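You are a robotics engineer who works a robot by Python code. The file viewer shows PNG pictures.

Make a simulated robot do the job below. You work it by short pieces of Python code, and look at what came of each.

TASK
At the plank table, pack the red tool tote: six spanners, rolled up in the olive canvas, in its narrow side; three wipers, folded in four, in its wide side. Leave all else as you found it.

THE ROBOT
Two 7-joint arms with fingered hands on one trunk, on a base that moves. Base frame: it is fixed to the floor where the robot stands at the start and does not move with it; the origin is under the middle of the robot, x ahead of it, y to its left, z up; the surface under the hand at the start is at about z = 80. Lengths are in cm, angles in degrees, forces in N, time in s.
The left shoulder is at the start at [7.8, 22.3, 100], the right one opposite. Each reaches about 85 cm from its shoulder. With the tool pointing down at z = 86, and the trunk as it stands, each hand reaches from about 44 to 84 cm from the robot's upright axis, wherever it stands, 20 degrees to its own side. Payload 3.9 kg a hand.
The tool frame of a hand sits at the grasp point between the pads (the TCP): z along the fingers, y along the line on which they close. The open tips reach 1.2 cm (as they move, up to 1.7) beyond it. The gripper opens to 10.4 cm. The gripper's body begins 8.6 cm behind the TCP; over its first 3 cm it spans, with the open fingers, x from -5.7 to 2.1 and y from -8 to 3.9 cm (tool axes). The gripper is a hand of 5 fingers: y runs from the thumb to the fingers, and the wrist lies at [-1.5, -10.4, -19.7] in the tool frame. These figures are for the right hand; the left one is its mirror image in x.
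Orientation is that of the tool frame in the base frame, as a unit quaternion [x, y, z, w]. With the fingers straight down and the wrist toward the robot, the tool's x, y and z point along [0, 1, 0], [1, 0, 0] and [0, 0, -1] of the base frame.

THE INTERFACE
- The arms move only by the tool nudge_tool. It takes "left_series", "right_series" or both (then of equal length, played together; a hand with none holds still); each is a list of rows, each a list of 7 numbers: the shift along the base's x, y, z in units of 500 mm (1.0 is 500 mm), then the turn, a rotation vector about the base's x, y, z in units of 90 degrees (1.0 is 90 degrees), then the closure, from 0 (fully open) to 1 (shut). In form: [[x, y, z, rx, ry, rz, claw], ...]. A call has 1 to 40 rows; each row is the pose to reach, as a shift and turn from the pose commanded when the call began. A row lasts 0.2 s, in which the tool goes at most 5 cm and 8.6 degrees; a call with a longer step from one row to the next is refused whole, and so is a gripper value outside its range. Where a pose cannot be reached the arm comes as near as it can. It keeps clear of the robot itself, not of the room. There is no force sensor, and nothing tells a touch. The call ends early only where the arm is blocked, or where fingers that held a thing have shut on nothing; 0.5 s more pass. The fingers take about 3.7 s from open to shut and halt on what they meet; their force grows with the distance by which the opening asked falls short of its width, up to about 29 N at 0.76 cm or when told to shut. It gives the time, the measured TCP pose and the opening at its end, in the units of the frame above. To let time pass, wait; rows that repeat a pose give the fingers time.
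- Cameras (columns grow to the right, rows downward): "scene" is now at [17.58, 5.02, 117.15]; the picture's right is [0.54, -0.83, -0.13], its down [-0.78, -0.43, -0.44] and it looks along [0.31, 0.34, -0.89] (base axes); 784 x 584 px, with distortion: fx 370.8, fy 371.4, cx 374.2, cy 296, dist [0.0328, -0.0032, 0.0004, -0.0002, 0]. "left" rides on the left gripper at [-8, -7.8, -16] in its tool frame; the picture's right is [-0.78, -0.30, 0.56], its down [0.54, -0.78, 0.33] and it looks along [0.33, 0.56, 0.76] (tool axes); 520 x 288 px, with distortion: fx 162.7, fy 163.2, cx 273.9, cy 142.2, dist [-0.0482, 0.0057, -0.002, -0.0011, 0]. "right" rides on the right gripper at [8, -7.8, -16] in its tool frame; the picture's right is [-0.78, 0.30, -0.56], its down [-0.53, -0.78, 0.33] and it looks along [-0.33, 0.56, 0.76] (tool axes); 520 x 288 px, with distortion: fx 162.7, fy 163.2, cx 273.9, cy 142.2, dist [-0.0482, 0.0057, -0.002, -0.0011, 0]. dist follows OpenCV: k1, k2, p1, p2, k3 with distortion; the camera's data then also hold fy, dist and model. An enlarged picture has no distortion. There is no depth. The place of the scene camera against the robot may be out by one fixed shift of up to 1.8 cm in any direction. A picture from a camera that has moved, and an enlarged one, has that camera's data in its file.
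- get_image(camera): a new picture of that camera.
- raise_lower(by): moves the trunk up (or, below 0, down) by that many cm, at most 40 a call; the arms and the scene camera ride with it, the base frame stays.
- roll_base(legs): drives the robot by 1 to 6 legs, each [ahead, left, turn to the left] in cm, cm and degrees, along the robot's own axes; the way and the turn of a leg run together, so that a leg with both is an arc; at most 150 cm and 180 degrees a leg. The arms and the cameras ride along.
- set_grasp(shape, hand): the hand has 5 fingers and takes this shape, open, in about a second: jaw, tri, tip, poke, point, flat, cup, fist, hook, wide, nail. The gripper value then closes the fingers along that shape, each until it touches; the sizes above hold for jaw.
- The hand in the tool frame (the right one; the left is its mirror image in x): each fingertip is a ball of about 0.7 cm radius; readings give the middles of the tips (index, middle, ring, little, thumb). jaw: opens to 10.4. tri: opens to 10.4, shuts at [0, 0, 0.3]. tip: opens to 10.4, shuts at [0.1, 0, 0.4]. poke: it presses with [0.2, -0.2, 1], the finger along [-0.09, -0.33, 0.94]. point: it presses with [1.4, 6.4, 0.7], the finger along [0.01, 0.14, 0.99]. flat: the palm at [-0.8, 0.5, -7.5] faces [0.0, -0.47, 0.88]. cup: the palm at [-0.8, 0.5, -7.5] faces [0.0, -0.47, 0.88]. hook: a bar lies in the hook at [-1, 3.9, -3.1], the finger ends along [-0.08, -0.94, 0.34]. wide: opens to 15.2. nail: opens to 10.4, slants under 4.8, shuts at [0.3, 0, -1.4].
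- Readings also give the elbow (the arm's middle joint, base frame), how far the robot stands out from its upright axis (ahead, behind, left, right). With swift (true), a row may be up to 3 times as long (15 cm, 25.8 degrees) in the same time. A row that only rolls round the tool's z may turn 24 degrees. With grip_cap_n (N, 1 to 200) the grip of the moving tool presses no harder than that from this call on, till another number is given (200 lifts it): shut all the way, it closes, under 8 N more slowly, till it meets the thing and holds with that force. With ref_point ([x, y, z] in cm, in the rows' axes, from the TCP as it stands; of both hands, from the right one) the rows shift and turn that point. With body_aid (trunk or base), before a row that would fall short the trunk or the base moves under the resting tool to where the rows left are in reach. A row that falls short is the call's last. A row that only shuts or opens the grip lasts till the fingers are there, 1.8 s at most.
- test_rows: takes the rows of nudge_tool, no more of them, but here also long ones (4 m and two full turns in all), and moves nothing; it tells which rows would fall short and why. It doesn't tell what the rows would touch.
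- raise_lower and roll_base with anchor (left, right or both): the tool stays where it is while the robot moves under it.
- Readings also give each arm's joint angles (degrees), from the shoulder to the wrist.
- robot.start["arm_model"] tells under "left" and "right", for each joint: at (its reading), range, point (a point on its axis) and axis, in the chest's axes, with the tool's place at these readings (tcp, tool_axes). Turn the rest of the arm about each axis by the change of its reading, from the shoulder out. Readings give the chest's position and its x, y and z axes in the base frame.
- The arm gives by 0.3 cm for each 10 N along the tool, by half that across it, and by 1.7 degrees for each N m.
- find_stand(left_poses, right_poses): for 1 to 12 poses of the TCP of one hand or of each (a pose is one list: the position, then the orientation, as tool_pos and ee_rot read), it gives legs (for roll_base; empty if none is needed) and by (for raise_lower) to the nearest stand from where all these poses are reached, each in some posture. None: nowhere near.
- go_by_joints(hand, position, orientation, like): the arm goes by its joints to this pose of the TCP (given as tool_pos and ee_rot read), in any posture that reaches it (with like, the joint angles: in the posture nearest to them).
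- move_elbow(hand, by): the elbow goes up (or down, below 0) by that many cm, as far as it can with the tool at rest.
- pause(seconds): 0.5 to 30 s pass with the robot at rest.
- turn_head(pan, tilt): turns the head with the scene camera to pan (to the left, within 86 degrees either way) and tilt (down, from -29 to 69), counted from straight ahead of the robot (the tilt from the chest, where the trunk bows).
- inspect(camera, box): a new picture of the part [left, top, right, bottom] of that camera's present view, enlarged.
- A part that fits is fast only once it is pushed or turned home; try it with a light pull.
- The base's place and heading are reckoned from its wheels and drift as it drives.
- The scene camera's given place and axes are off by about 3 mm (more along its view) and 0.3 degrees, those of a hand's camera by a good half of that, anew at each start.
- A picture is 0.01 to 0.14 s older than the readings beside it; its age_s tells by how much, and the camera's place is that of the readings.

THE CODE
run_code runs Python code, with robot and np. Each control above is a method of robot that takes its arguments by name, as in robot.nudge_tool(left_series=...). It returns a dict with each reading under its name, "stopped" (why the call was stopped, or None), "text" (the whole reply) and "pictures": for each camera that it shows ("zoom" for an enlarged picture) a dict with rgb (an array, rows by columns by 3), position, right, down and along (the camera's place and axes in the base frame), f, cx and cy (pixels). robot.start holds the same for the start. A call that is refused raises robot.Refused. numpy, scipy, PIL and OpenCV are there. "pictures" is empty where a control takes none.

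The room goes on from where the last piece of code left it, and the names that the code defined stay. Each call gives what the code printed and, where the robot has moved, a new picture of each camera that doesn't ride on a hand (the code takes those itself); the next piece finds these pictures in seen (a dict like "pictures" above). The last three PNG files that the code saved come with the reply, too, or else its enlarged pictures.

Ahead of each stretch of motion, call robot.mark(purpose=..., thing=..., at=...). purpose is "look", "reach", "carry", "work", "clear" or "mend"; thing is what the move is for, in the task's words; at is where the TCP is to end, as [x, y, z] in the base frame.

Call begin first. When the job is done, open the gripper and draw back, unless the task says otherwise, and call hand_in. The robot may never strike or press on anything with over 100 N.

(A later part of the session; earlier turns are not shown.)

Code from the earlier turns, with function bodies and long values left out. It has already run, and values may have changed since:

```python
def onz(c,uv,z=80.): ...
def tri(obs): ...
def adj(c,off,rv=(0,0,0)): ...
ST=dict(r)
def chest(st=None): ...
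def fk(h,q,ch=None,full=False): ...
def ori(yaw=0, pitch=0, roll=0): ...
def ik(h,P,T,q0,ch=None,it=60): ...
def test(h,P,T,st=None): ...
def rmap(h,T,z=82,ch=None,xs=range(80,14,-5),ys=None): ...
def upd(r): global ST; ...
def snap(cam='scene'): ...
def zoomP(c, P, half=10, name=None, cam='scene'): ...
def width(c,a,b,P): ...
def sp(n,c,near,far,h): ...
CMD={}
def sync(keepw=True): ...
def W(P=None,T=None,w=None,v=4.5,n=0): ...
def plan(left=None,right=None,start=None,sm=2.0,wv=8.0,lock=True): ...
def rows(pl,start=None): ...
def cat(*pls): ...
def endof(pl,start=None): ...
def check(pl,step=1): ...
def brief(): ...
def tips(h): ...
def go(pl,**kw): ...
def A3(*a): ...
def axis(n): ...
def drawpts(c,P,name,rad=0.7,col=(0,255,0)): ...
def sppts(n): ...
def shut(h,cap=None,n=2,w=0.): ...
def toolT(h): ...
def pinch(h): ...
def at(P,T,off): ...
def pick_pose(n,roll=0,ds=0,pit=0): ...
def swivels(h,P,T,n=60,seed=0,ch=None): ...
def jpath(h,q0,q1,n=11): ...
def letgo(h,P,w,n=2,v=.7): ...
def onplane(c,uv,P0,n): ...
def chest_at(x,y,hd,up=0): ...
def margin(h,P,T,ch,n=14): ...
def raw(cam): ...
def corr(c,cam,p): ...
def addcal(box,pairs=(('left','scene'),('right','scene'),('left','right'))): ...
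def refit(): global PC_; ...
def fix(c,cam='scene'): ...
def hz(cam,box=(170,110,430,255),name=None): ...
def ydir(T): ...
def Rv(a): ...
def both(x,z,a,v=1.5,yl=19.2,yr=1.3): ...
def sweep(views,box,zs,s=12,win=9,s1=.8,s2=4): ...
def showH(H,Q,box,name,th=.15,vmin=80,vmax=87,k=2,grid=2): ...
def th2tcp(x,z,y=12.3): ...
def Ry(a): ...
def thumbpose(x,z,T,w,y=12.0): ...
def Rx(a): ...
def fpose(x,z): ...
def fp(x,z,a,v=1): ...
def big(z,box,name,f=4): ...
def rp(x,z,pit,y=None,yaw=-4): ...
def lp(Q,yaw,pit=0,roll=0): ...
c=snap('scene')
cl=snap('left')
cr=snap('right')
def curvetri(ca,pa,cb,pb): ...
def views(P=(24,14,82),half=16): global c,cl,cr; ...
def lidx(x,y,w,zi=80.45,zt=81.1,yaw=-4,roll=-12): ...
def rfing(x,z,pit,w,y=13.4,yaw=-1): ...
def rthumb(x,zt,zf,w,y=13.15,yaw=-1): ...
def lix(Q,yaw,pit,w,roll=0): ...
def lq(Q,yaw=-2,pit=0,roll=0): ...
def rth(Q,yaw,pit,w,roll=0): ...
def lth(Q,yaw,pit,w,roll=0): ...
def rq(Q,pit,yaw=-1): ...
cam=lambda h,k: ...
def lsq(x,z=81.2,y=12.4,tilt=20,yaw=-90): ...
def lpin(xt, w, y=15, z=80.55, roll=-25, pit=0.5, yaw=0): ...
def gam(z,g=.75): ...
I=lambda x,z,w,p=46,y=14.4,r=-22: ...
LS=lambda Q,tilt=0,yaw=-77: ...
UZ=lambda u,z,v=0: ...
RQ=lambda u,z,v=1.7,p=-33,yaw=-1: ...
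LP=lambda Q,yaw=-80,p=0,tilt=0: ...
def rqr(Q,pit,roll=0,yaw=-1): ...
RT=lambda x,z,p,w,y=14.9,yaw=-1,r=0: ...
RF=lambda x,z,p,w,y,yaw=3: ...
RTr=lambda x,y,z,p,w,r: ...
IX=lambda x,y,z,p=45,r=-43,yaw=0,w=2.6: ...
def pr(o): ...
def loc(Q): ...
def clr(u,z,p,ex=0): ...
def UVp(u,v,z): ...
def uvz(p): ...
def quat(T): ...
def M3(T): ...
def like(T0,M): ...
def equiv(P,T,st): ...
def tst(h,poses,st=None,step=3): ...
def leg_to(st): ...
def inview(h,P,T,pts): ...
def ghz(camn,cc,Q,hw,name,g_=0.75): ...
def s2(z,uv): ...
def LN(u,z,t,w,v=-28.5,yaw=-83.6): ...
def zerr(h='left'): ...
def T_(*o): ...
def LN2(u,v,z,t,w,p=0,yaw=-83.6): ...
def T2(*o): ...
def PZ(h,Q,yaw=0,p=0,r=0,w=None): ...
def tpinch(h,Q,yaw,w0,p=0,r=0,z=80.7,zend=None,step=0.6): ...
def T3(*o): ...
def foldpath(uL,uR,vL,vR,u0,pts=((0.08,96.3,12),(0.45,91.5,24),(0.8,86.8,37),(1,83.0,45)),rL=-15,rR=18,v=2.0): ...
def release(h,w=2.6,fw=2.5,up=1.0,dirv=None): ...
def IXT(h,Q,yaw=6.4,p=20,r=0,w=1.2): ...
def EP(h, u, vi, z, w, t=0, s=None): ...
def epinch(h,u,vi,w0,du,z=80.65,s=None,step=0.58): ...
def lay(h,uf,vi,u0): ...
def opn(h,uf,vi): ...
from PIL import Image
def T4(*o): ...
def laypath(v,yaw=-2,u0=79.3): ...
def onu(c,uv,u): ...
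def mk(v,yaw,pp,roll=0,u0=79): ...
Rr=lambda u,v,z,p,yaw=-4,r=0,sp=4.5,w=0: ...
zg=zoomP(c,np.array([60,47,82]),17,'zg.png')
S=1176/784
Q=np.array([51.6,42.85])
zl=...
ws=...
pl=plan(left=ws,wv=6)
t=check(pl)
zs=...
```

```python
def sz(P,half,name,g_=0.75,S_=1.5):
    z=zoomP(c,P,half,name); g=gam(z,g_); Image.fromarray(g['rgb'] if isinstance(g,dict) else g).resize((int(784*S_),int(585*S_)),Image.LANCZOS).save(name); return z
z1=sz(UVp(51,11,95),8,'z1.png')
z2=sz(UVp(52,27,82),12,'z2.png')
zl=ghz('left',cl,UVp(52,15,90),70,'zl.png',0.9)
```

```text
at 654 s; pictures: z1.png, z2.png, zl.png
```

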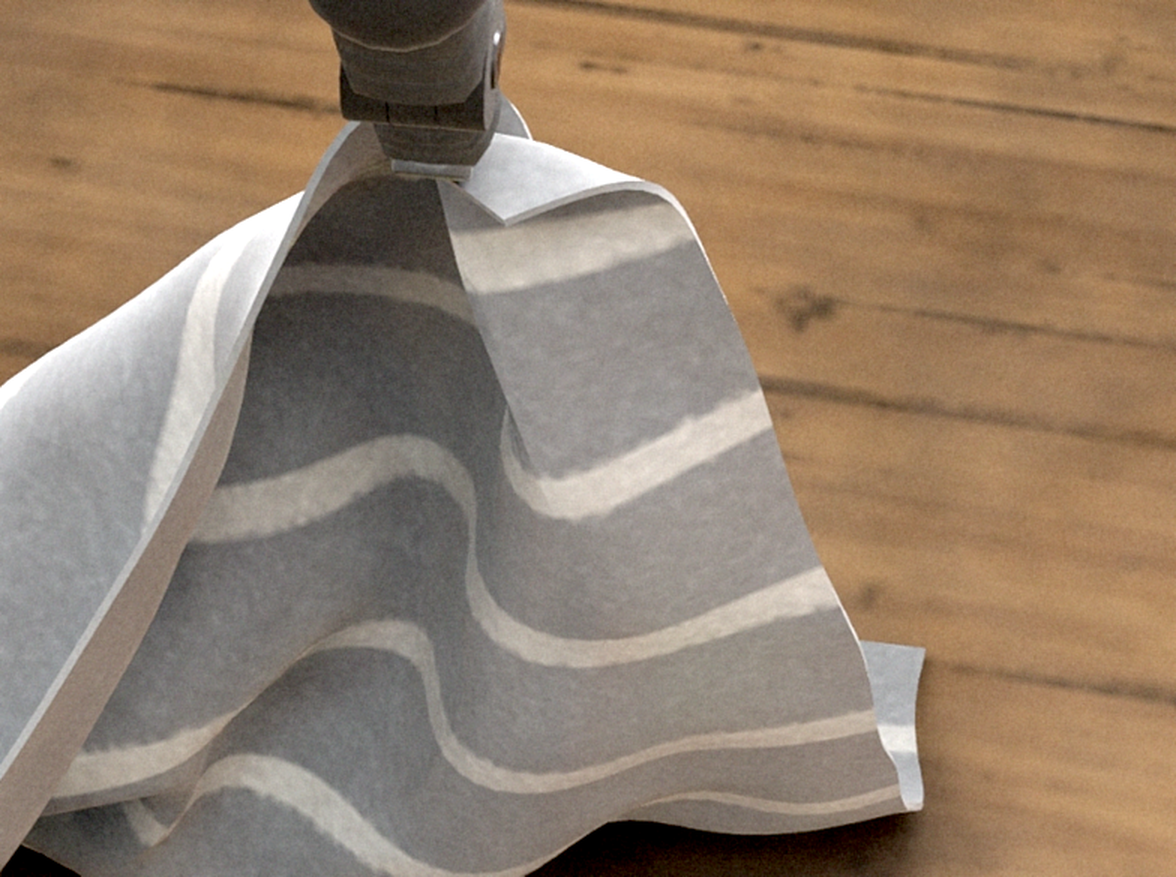

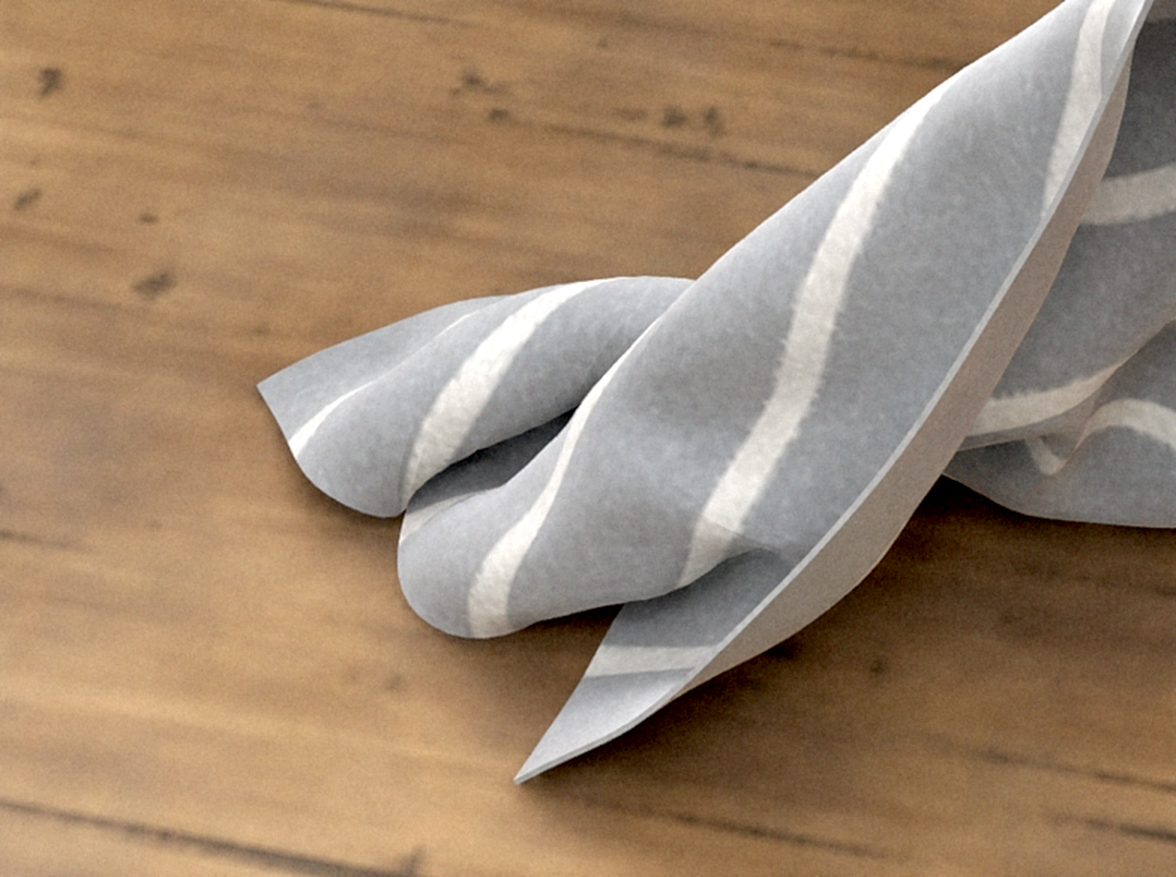

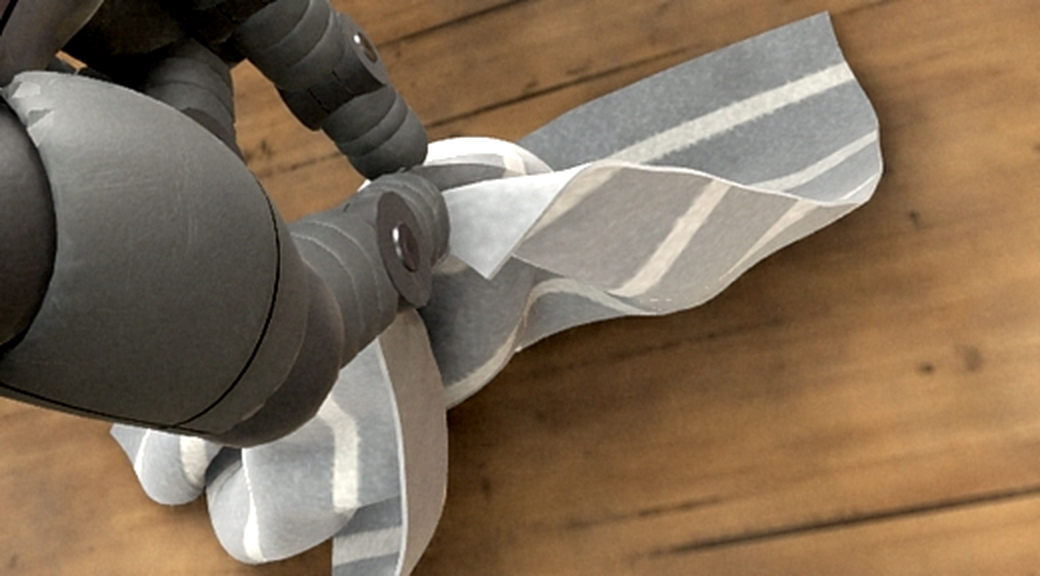

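```python
print('G4',T3((z2,(517/1.5,781/1.5)),(cl,(270.5,238.5))))
print('G3',uvz(onz(z2,(257/1.5,386/1.5),80.3)))
print('G2',T3((z1,(925/1.5,649/1.5)),(zl,(828/2,12/2))))
print('G1',T3((z1,(506/1.5,223/1.5)),(zl,(489/2,278/2))))
for yw in (70,55,40):
    ws=[W(*PZ('left',UVp(47.5,7.5,94.5),18+(yw-18)*.45,-10,-10,0),v=2.4),W(*PZ('left',UVp(45,3.5,87),18+(yw-18)*.85,-18,-5,0),v=2.2),W(*PZ('left',UVp(44,2,83.2),yw,-22,0,0),v=1.5)]
    pl=plan(left=ws,wv=6); print(yw,end=' '); t=check(pl)
```

```text
G4 ([45.06, 26.36, 79.8], [0.2, 0.2])
G3 [53.3  35.02 80.3 ]
G2 ([62.07, 5.52, 80.2], [0.05, 0.05])
G1 ([48.21, 12.13, 101.2], [0.05, 0.05])
70 rows 13 step 1 | left hand would fall short: row 11, 12, 13 (row 11: joint 2, 6 at its end (1 is at the shoulder); short by 0.8 cm and 2.0 degrees; no clear posture reaches the last pose from here; it does with the base -7.1 cm ahead and -7.1 to the left; it does with the tool turned by [-14.0, 5.0, 0.0] degrees about the base axes; with body_aid the robot looks for a place from which the rows are in reach)
55 rows 13 step 1 | every row is in reach
40 rows 13 step 1 | every row is in reach
at 654 s; pictures: scene
```

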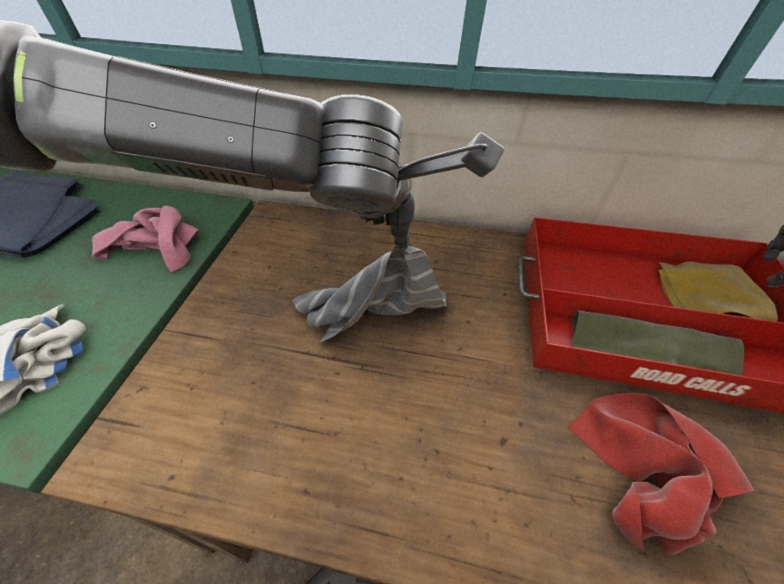

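```python
for yw,pp in ((45,-15),(35,-15),(35,-5),(25,-10)):
    ws=[W(*PZ('left',UVp(45.5,7.5,95),18+(yw-18)*.45,-8,-10,0),v=2.4),W(*PZ('left',UVp(41,3.5,87.5),18+(yw-18)*.85,pp*.8,-5,0),v=2.2),W(*PZ('left',UVp(39,1.5,83.2),yw,pp,0,0),v=1.5)]
    pl=plan(left=ws,wv=6); print(yw,pp,end=' '); t=check(pl)
    if 'every row' in t['text']: break
if 'every row' in t['text']:
    robot.mark(purpose='work',thing='grey wiper',at=UVp(39,1.5,83.2).tolist())
    go(pl); brief(); views()
    zs=sz(UVp(48,15,82),22,'zs.png')
```

```text
45 -15 rows 14 step 1 | every row is in reach
t 657.1 rows 14 wall 21
left [38.41, 5.92, 83.48] ypr [ 44.93 -15.29  -0.25] w 0.96 q [76.7, -15.2, -109.0, 90.3, 39.4, -115.7, 136.0] elb [26.9, 25.8, 107.8] err [-0.12  0.15 -0.06]
right [64.68, -30.96, 97.4] ypr [ -3.1  -11.86  -0.  ] w 3.03 q [109.3, 79.8, -113.2, 93.6, -121.9, 44.2, -132.1] elb [22.8, -43.9, 118.3] err [ 0.02 -0.03  0.05]
at 657 s; pictures: scene, h.png, zs.png
```

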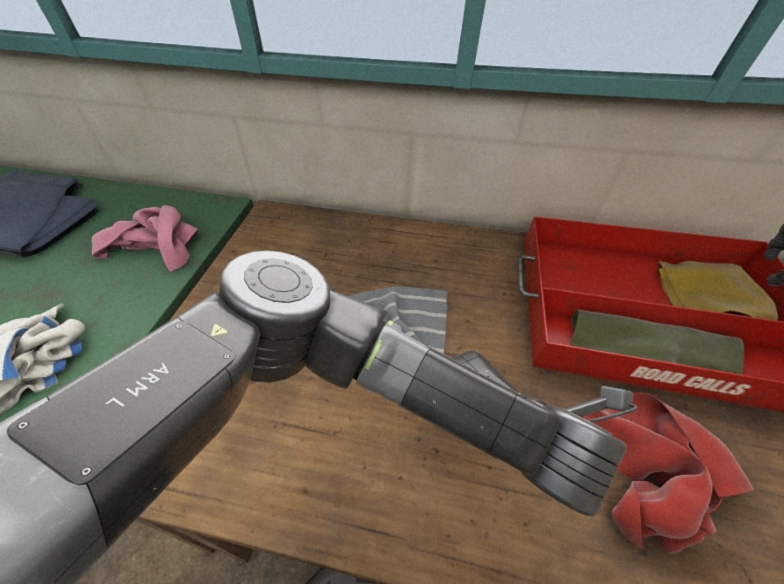

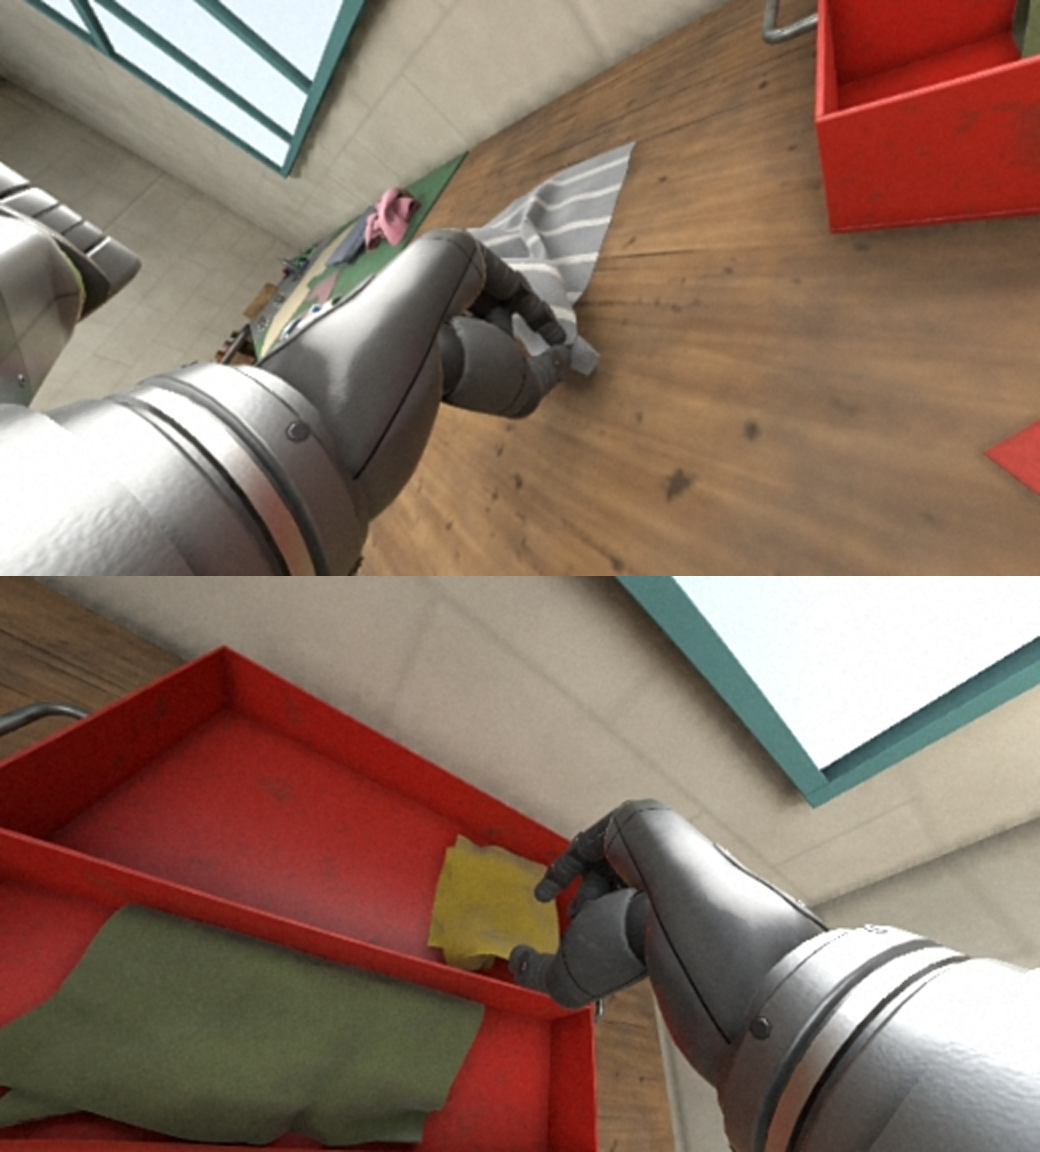

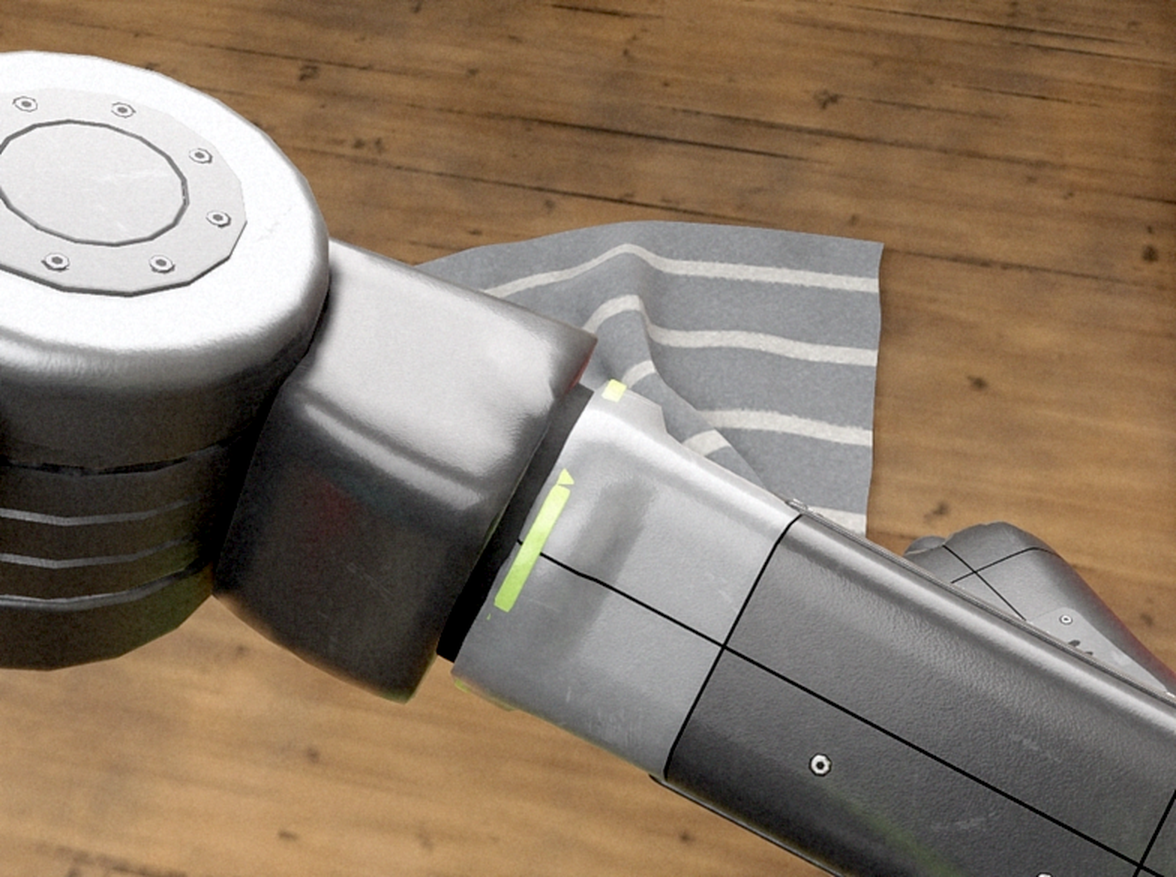

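```python
P0,T0,_=CMD['left']
rel=[W(P0+[0,0,-0.4],T0,1.5,n=1),W(P0+[0,0,-0.4],T0,3.2,n=2),W(P0+[-0.5,-0.5,2.5],T0,3.4,v=1.3)]
pl1=plan(left=rel,sm=1)
L=[W(*PZ('left',UVp(41,9,90),20,-8,-5,4),v=3),W(*PZ('left',UVp(43,22,90),-20,0,-8,4),v=3.5)]
R=[W(*PZ('right',UVp(52,-24,98),5,-8,5,3.5),v=4),W(*PZ('right',UVp(42,-7,92),22,0,8,4),v=3.5)]
pl2=plan(left=L,right=R,start=endof(pl1),wv=7.5)
pl1['right']=[list(CMD['right']) for _ in pl1['left']]
pl=cat(pl1,pl2); t=check(pl)
if 'every row' in t['text']:
    robot.mark(purpose='reach',thing='grey wiper',at=UVp(43,22,90).tolist())
    go(pl); brief(); views()
    zs=sz(UVp(46,13,82),22,'zs.png')
```

```text
rows 23 step 1 | every row is in reach
t 663.5 rows 23 wall 18
left [40.15, 26.94, 90.34] ypr [-20.    -0.1   -8.05] w 4.0 q [100.1, 46.4, -113.4, 114.3, 65.9, -37.7, 47.9] elb [12.5, 55.9, 119.4] err [-0.15  0.24 -0.01]
right [42.64, -2.31, 92.34] ypr [21.75  0.28  7.57] w 3.83 q [103.1, 65.1, -114.0, 134.2, -131.7, 57.0, -100.9] elb [29.5, -39.0, 119.0] err [ 0.1   0.01 -0.01]
at 664 s; pictures: scene, h.png, zs.png
```

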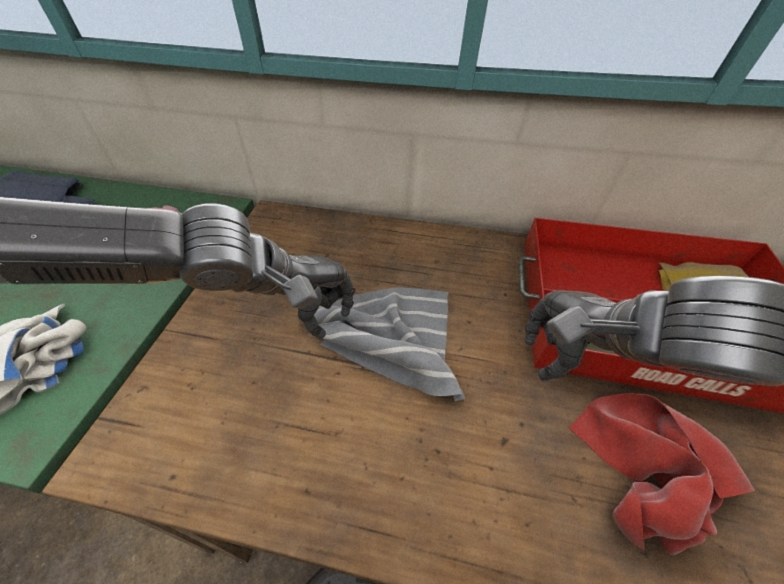

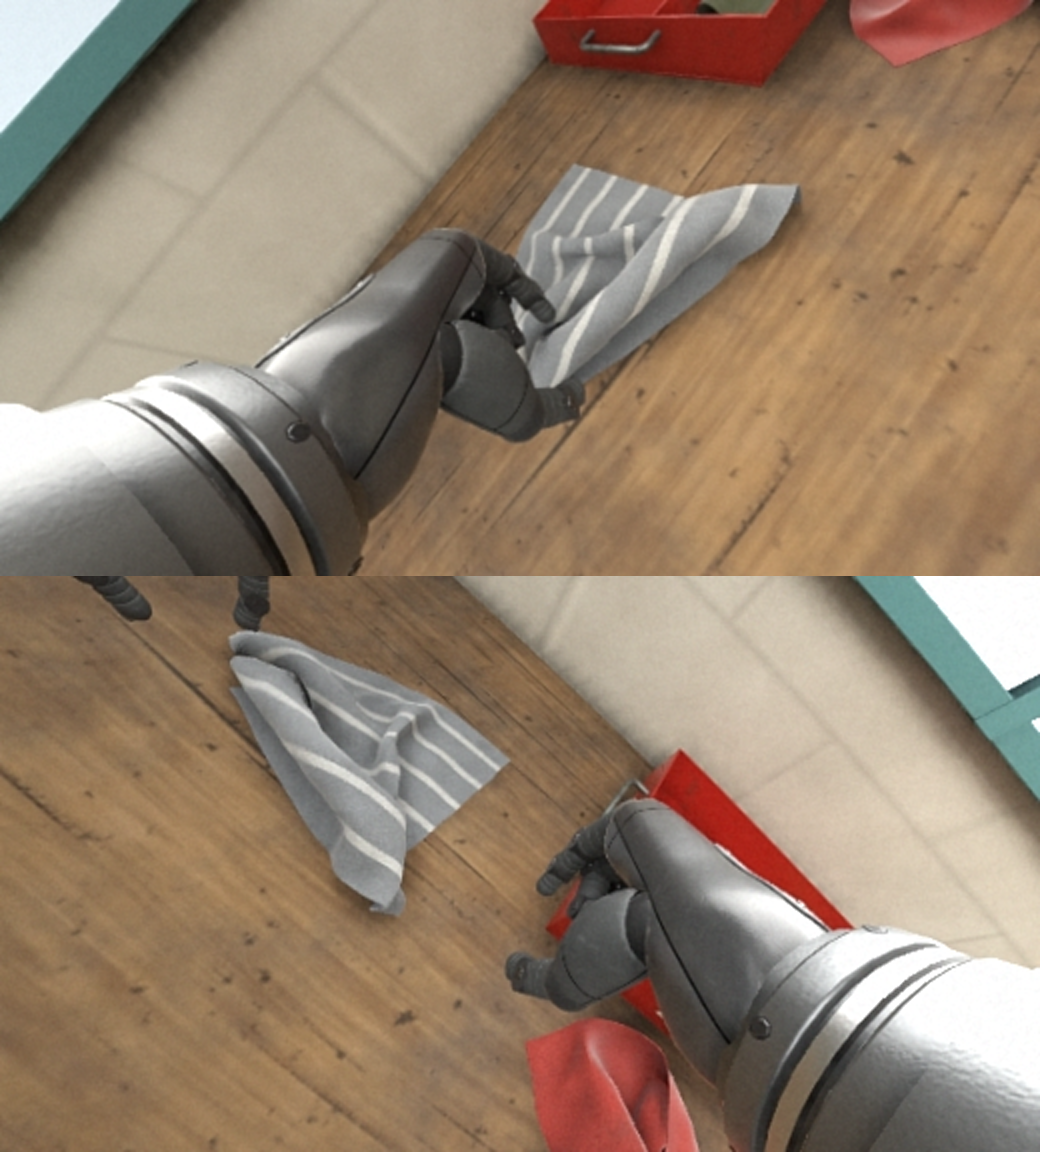

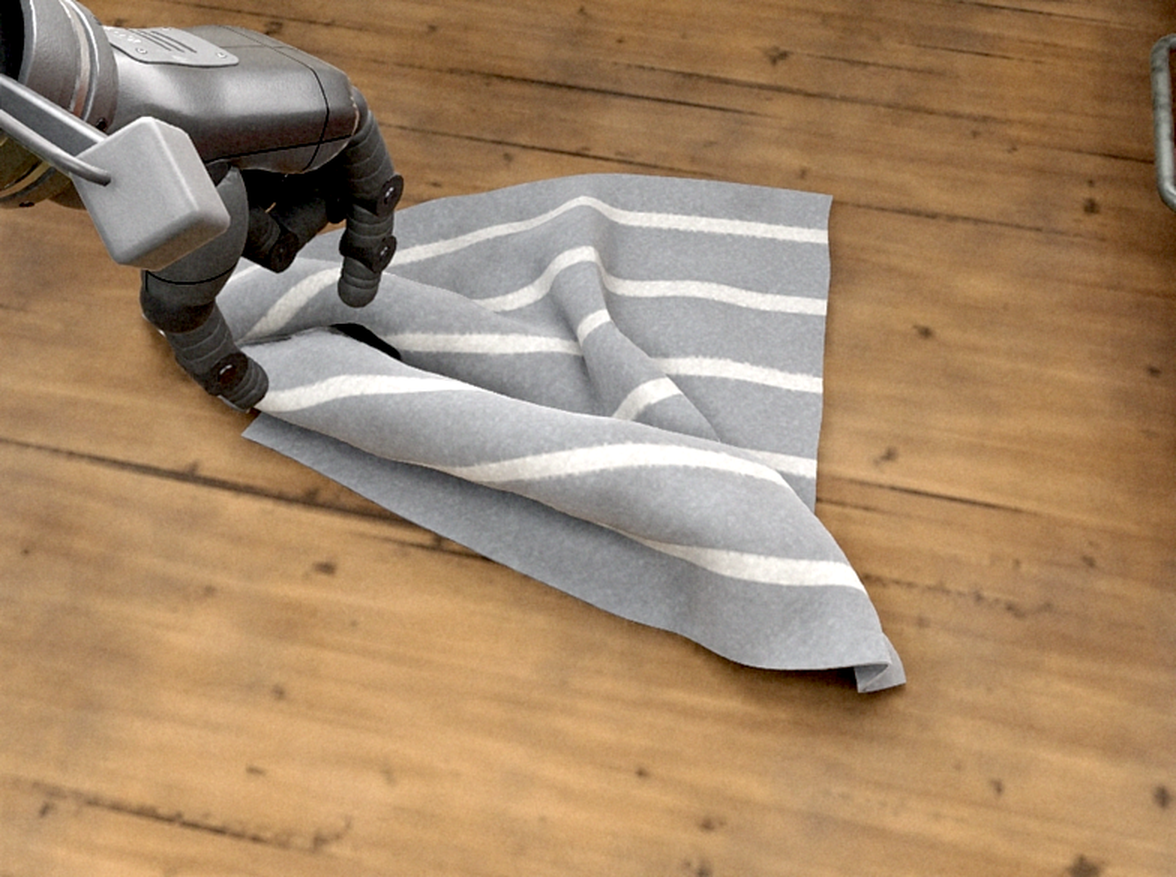

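```python
g1=onz(zs,(880/1.5,675/1.5),81); g4=onz(zs,(242/1.5,436/1.5),80.2); print(uvz(g1),uvz(g4))
z1=sz(g1+[1,2,0],6,'z1.png')
zr=ghz('right',cr,g1+[1,2,0],36,'zr.png',0.8)
zl=ghz('left',cl,g1+[1,2,0],36,'zl.png',0.8)
```

```text
[39.41  1.66 81.  ] [44.49 26.42 80.2 ]
at 664 s; pictures: z1.png, zr.png, zl.png
```

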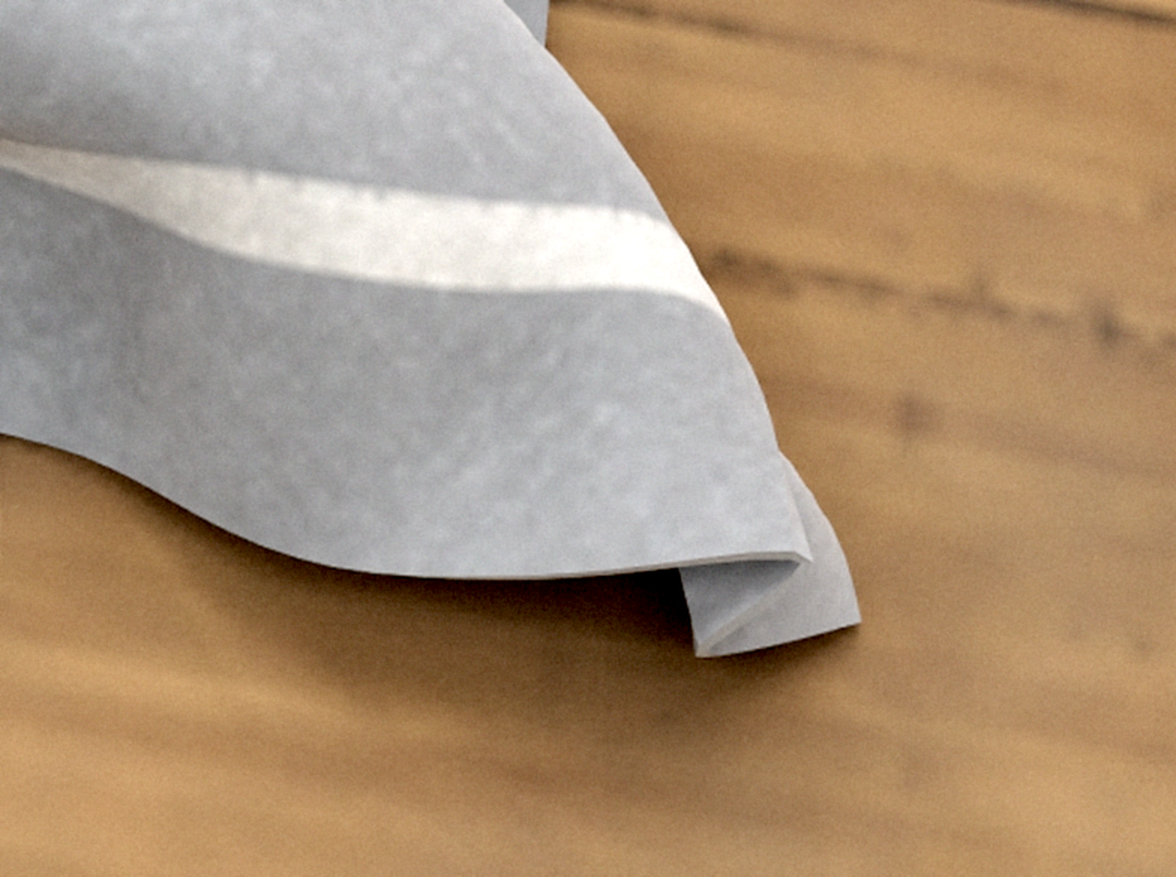

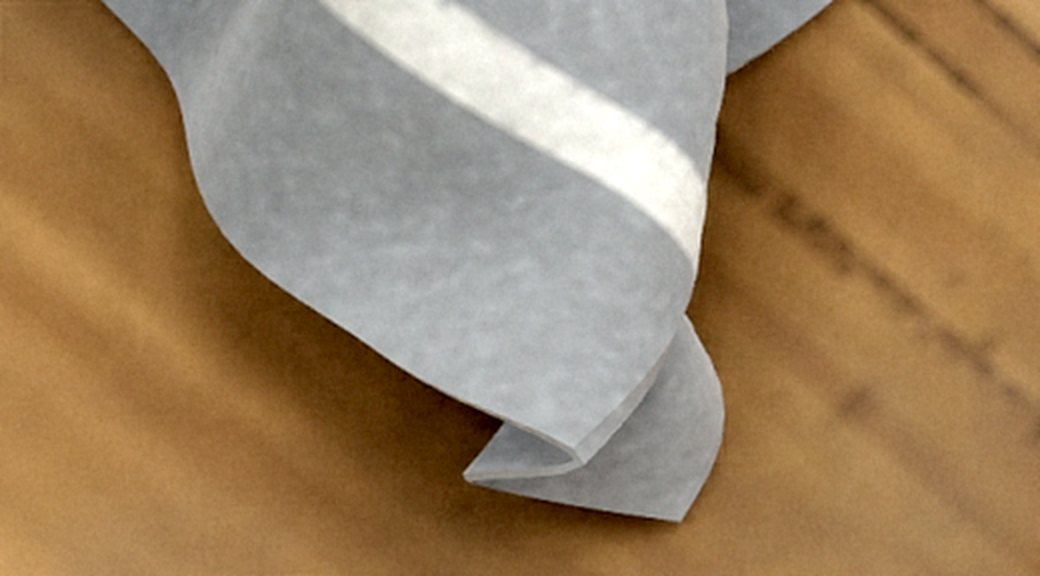

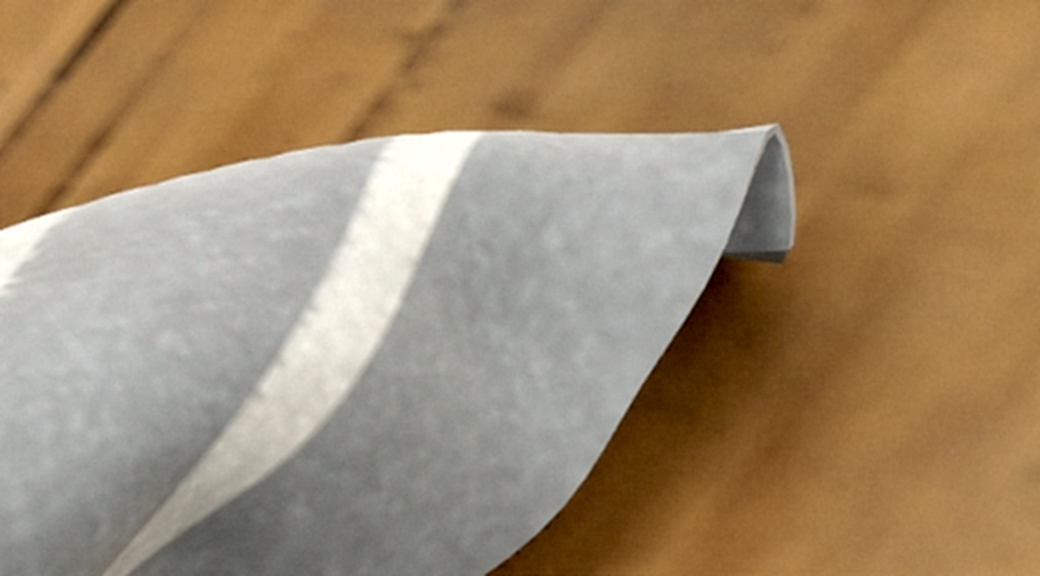

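```python
f=lambda z,uv:(z,(uv[0]/1.5,uv[1]/1.5)); h_=lambda z,uv:(z,(uv[0]/2,uv[1]/2))
print('crease top',T3(f(z1,(800,555)),h_(zr,(578,452)),h_(zl,(777,126))))
print('crease low',T3(f(z1,(697,657)),h_(zr,(464,478)),h_(zl,(793,246))))
print('tip',T3(f(z1,(860,623)),h_(zr,(681,521))))
def ctri(za,pa,zb,pb):
    pb=np.array(pb,float);tt=np.linspace(0,len(pb)-1,200);B=np.c_[np.interp(tt,range(len(pb)),pb[:,0]),np.interp(tt,range(len(pb)),pb[:,1])]
    for uv in pa:
        res=[tri([(za,uv),(zb,tuple(p))]) for p in B]; i=int(np.argmin([r[1][0] for r in res])); print(np.round(uv),uvz(res[i][0]),round(res[i][1][0],2))
ctri(zr,np.array([(500,410),(420,375),(330,318),(240,255),(195,180),(175,85)])/2,zl,np.array([(777,126),(750,190),(722,255),(680,325),(640,395),(590,470),(545,530),(490,574)])/2)
z2=sz(g4+[2,-2,0],7,'z2.png')
zr4=ghz('right',cr,g4+[2,-2,0],36,'zr4.png',0.8)
zl4=ghz('left',cl,g4+[2,-2,0],45,'zl4.png',0.8)
```

```text
crease top ([39.16, 1.51, 82.4], [0.08, 0.08, 0.07])
crease low ([38.39, 2.28, 81.51], [0.11, 0.07, 0.06])
tip ([40.07, 0.55, 79.54], [0.03, 0.03])
[250. 205.] [38.9   2.23 83.  ] 0.0
[210. 188.] [38.73  3.16 82.6 ] 0.0
[165. 159.] [39.44  5.46 78.4 ] 0.0
[120. 128.] [38.51  5.41 82.42] 0.0
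[98. 90.] [38.11  5.18 85.61] 0.0
[88. 42.] [38.09  5.31 87.38] 0.13
at 664 s; pictures: z2.png, zr4.png, zl4.png
```

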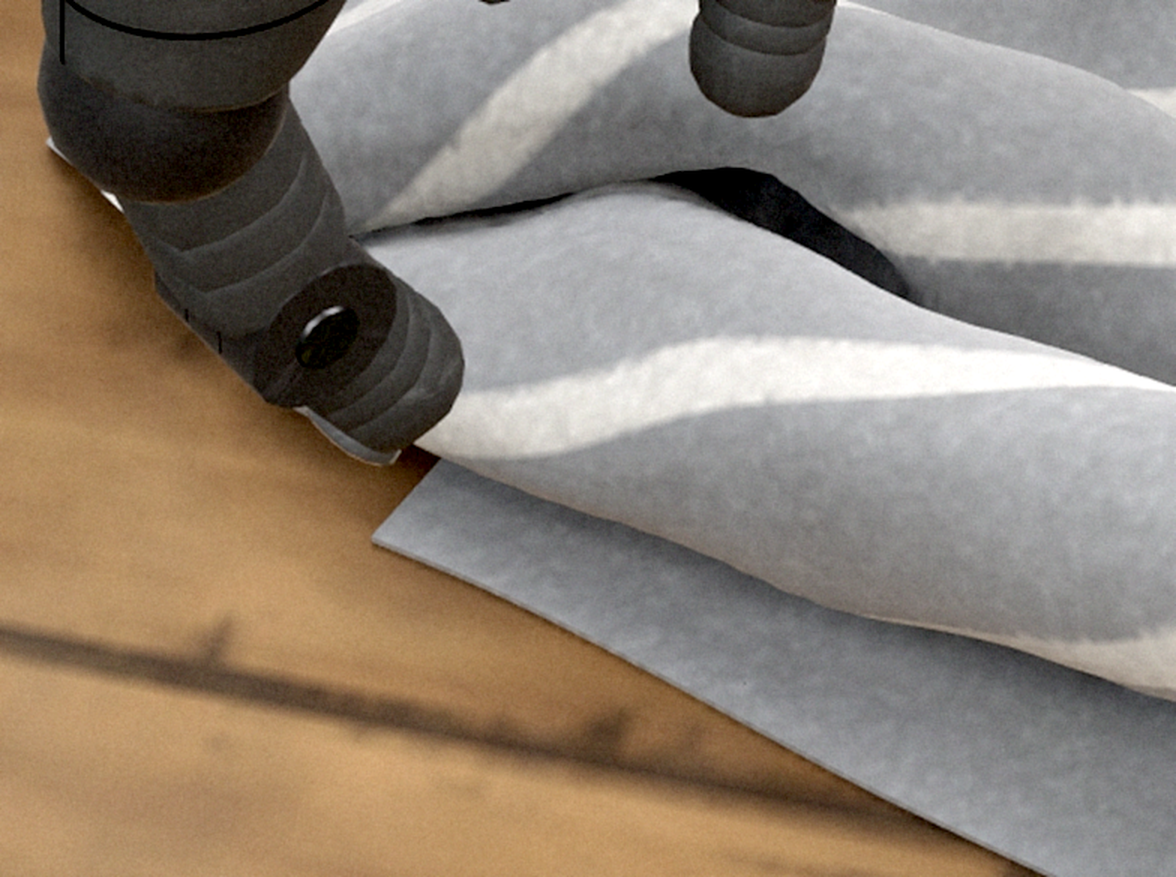

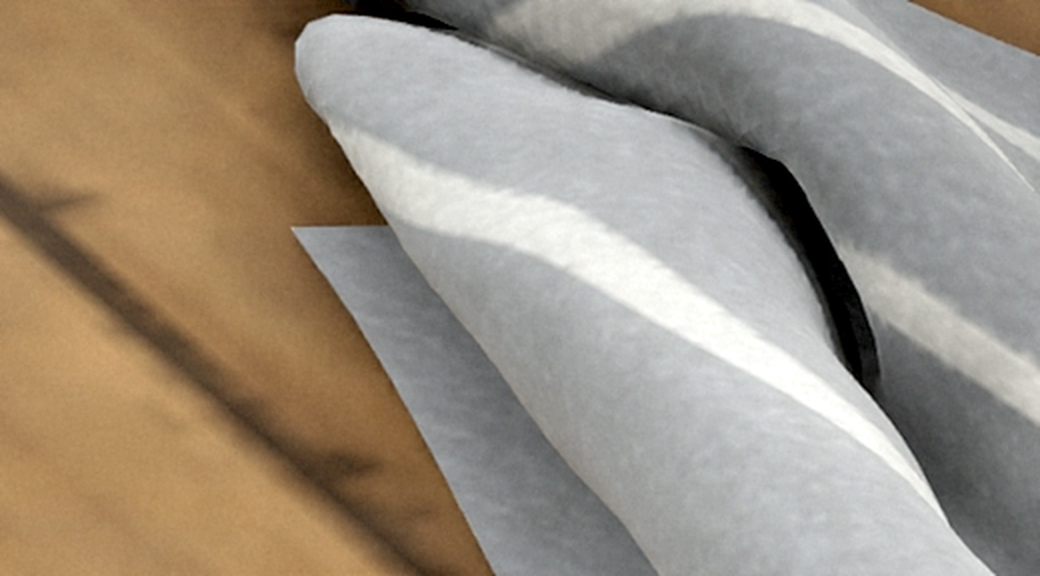

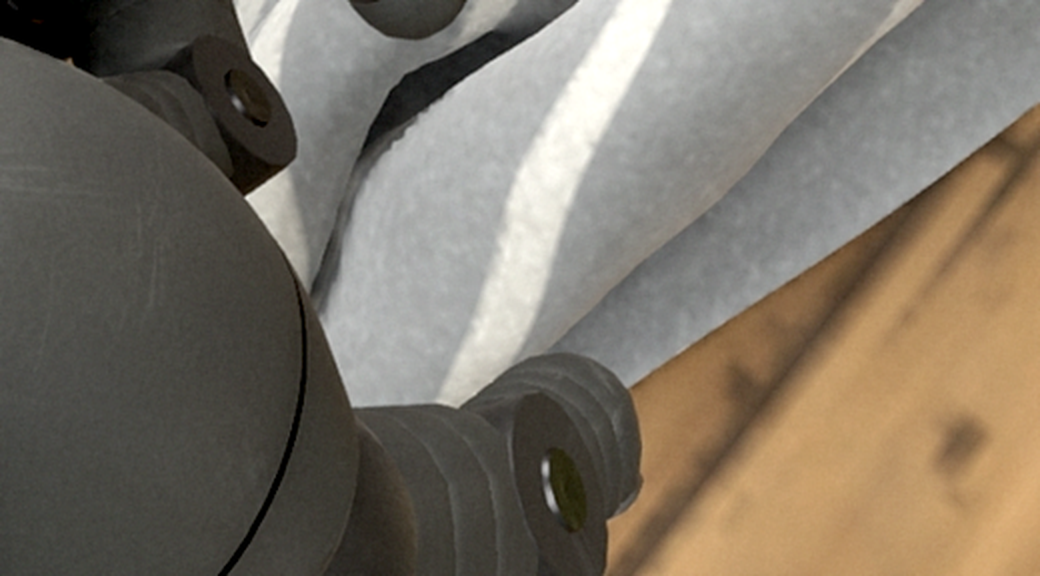

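```python
print('G4',T3(f(z2,(372,541)),h_(zr4,(291,228))))
for uv in [(372,541),(440,460),(700,700),(1040,874),(700,560)]: print(uvz(onz(z2,(uv[0]/1.5,uv[1]/1.5),80.1)))
ctri(z1,np.array([(700,560),(560,576),(400,576),(280,550),(150,488)])/1.5,zl,np.array([(777,126),(750,190),(722,255),(680,325),(640,395),(590,470),(545,530),(490,574)])/2)
def THB(h,Q,yaw=6.4,p=0,r=0,w=1.2):
    T=ori(yaw,p,r); return np.array(Q,float)-M3(T)@np.array([0,-(w/2+0.72),0.3]),T,w
for pp in (-40,-35):
    R=[W(*PZ('right',UVp(38.5,0.5,86),14,pp*.7,4,3),v=2.5),W(*PZ('right',UVp(38.2,3.4,82.9),10,pp,0,2.8),v=1.3),W(*PZ('right',UVp(40,3.6,82.6),10,pp,0,2.8),v=.8),W(*PZ('right',UVp(40.1,3.6,82.6),10,pp,0,0),n=5)]
    pl=plan(right=R,wv=7); t=check(pl)
print({k:v for k,v in t.items() if k not in('pictures','text')}.keys())
```

```text
G4 ([44.76, 26.6, 79.79], [0.05, 0.05])
[44.51 26.48 80.1 ]
[45.8  26.06 80.1 ]
[43.25 22.08 80.1 ]
[41.87 17.7  80.1 ]
[45.1  22.62 80.1 ]
[467. 373.] [38.87  2.54 82.45] 0.0
[373. 384.] [38.76  3.8  81.77] 0.0
[267. 384.] [38.71  5.31 81.2 ] 0.0
[187. 367.] [38.79  6.52 81.08] 0.0
[100. 325.] [38.49  7.85 82.57] 0.11
rows 17 step 1 | right hand would fall short: row 4, 5, 6, 7, 8, 9, 10, 11, 12, 13, 14, 15, 16, 17 (row 4: joint 5 at its end (1 is at the shoulder); short by 2.5 cm and 7.0 degrees; another posture of the arm reaches the last pose; with body_aid the robot looks for a place from which the rows are in reach)
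rows 17 step 1 | right hand would fall short: row 4, 5, 6, 7, 8, 9, 10, 11, 12, 13, 14, 15, 16, 17 (row 4: joint 5 at its end (1 is at the shoulder); short by 2.2 cm and 6.0 degrees; another posture of the arm reaches the last pose; with body_aid the robot looks for a place from which the rows are in reach)
dict_keys(['stopped', 'right hand would fall short', 'right fingertips at the last pose, as now bent (base frame)'])
at 664 s; pictures: scene
```

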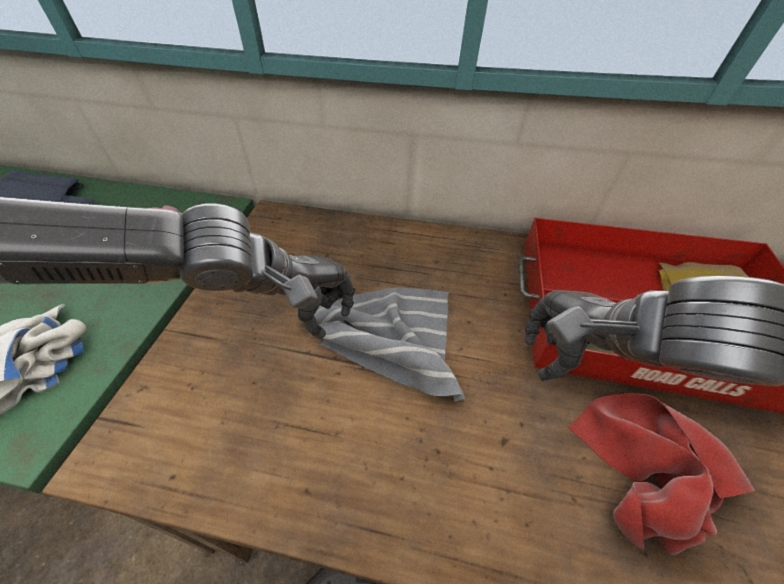

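```python
import contextlib,io
def qcheck(pl):
    with contextlib.redirect_stdout(io.StringIO()): t=check(pl)
    s=t['text']; 
    if 'every row' in s: return 'OK'
    import re; m=re.search(r'\((row \d+: [^;]*); (short by [^;]*)',s); return (m.group(1)+' '+m.group(2)) if m else s[:150]
for yw in (-30,-15,0,25):
  for pp in (-35,-25):
    for rr in (0,15):
        R=[W(*PZ('right',UVp(38.5,1.5,86),22+(yw-22)*.7,pp*.7,rr,3),v=2.5),W(*PZ('right',UVp(38.2,3.6,82.9),yw,pp,rr,2.8),v=1.3),W(*PZ('right',UVp(40,3.6,82.2),yw,pp,rr,2.8),v=.8)]
        print(yw,pp,rr,qcheck(plan(right=R,wv=7)))
print([ (j['range']) for j in robot.start['arm_model']['right']['joints']] if 'joints' in robot.start['arm_model']['right'] else robot.start['arm_model']['right'].keys())
```

```text
-30 -35 0 OK
-30 -35 15 OK
-30 -25 0 OK
-30 -25 15 OK
-15 -35 0 OK
-15 -35 15 row 4: joint 5 at its end (1 is at the shoulder) short by 1.1 cm and 3.0 degrees
-15 -25 0 OK
-15 -25 15 OK
0 -35 0 OK
0 -35 15 row 4: joint 5 at its end (1 is at the shoulder) short by 2.3 cm and 6.0 degrees
0 -25 0 OK
0 -25 15 row 4: joint 5 at its end (1 is at the shoulder) short by 0.8 cm and 2.0 degrees
25 -35 0 row 4: joint 5 at its end (1 is at the shoulder) short by 1.8 cm and 4.0 degrees
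25 -35 15 row 5: joint 5 at its end (1 is at the shoulder) short by 2.2 cm and 5.0 degrees
25 -25 0 row 5: joint 5 at its end (1 is at the shoulder) short by 2.3 cm and 4.0 degrees
25 -25 15 row 5: joint 5 at its end (1 is at the shoulder) short by 2.0 cm and 4.0 degrees
dict_keys(['at', 'range', 'point', 'axis', 'slides', 'tcp', 'tool_axes'])
at 664 s; pictures: scene
```

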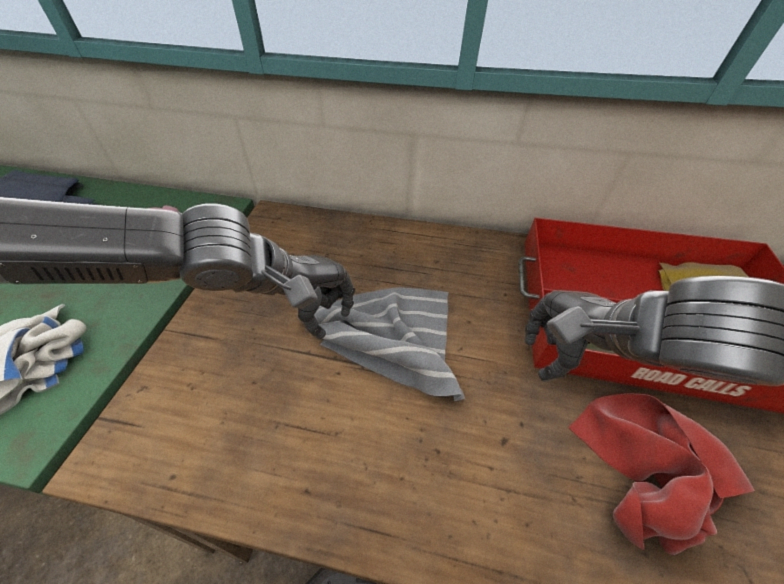

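```python
R=[W(*THB('right',UVp(36.0,1.5,84.5),6,-24,0,3.6),v=2.5),W(*THB('right',UVp(36.6,3.7,81.2),0,-35,0,3.6),v=1.3),W(*THB('right',UVp(37.8,3.8,80.8),0,-35,0,3.6),v=.8),W(*THB('right',UVp(39.4,3.8,80.8),0,-35,0,3.6),v=.7)]
L=[W(*THB('left',UVp(42,26,86),-28,0,-4,2.0),v=2.5),W(*THB('left',UVp(43,26.5,84),-35,0,0,0.8),v=1.3),W(*THB('left',UVp(43.4,26.6,83),-35,0,0,0.5),v=1.3),W(*THB('left',UVp(43.8,26.6,82.4),-35,0,0,0.4),v=1.3)]
pl=plan(left=L,right=R,wv=7); t=check(pl)
if 'every row' in t['text']:
    robot.mark(purpose='reach',thing='grey wiper',at=UVp(40.3,3.7,82.3).tolist())
    go(pl); brief(); views()
    zs=sz(UVp(42,14,82),20,'zs.png'); zr=ghz('right',cr,UVp(40,3.6,82),40,'zr.png',0.8); zl=ghz('left',cl,UVp(45,26,80.5),40,'zl.png',0.8)
```

```text
rows 14 step 1 | every row is in reach
t 667.8 rows 14 wall 16
left [41.22, 31.0, 82.65] ypr [-34.97   0.    -0.26] w 0.45 q [95.7, 44.3, -121.7, 104.0, 70.6, -25.0, 21.1] elb [13.5, 55.4, 117.3] err [-0.1   0.21 -0.05]
right [40.68, 8.31, 82.6] ypr [ -0.16 -34.8   -0.04] w 3.55 q [91.0, -0.2, -143.6, 119.6, -155.8, 112.6, -22.9] elb [38.3, -5.2, 114.6] err [0.06 0.14 0.11]
at 668 s; pictures: scene, zs.png, zr.png, zl.png
```

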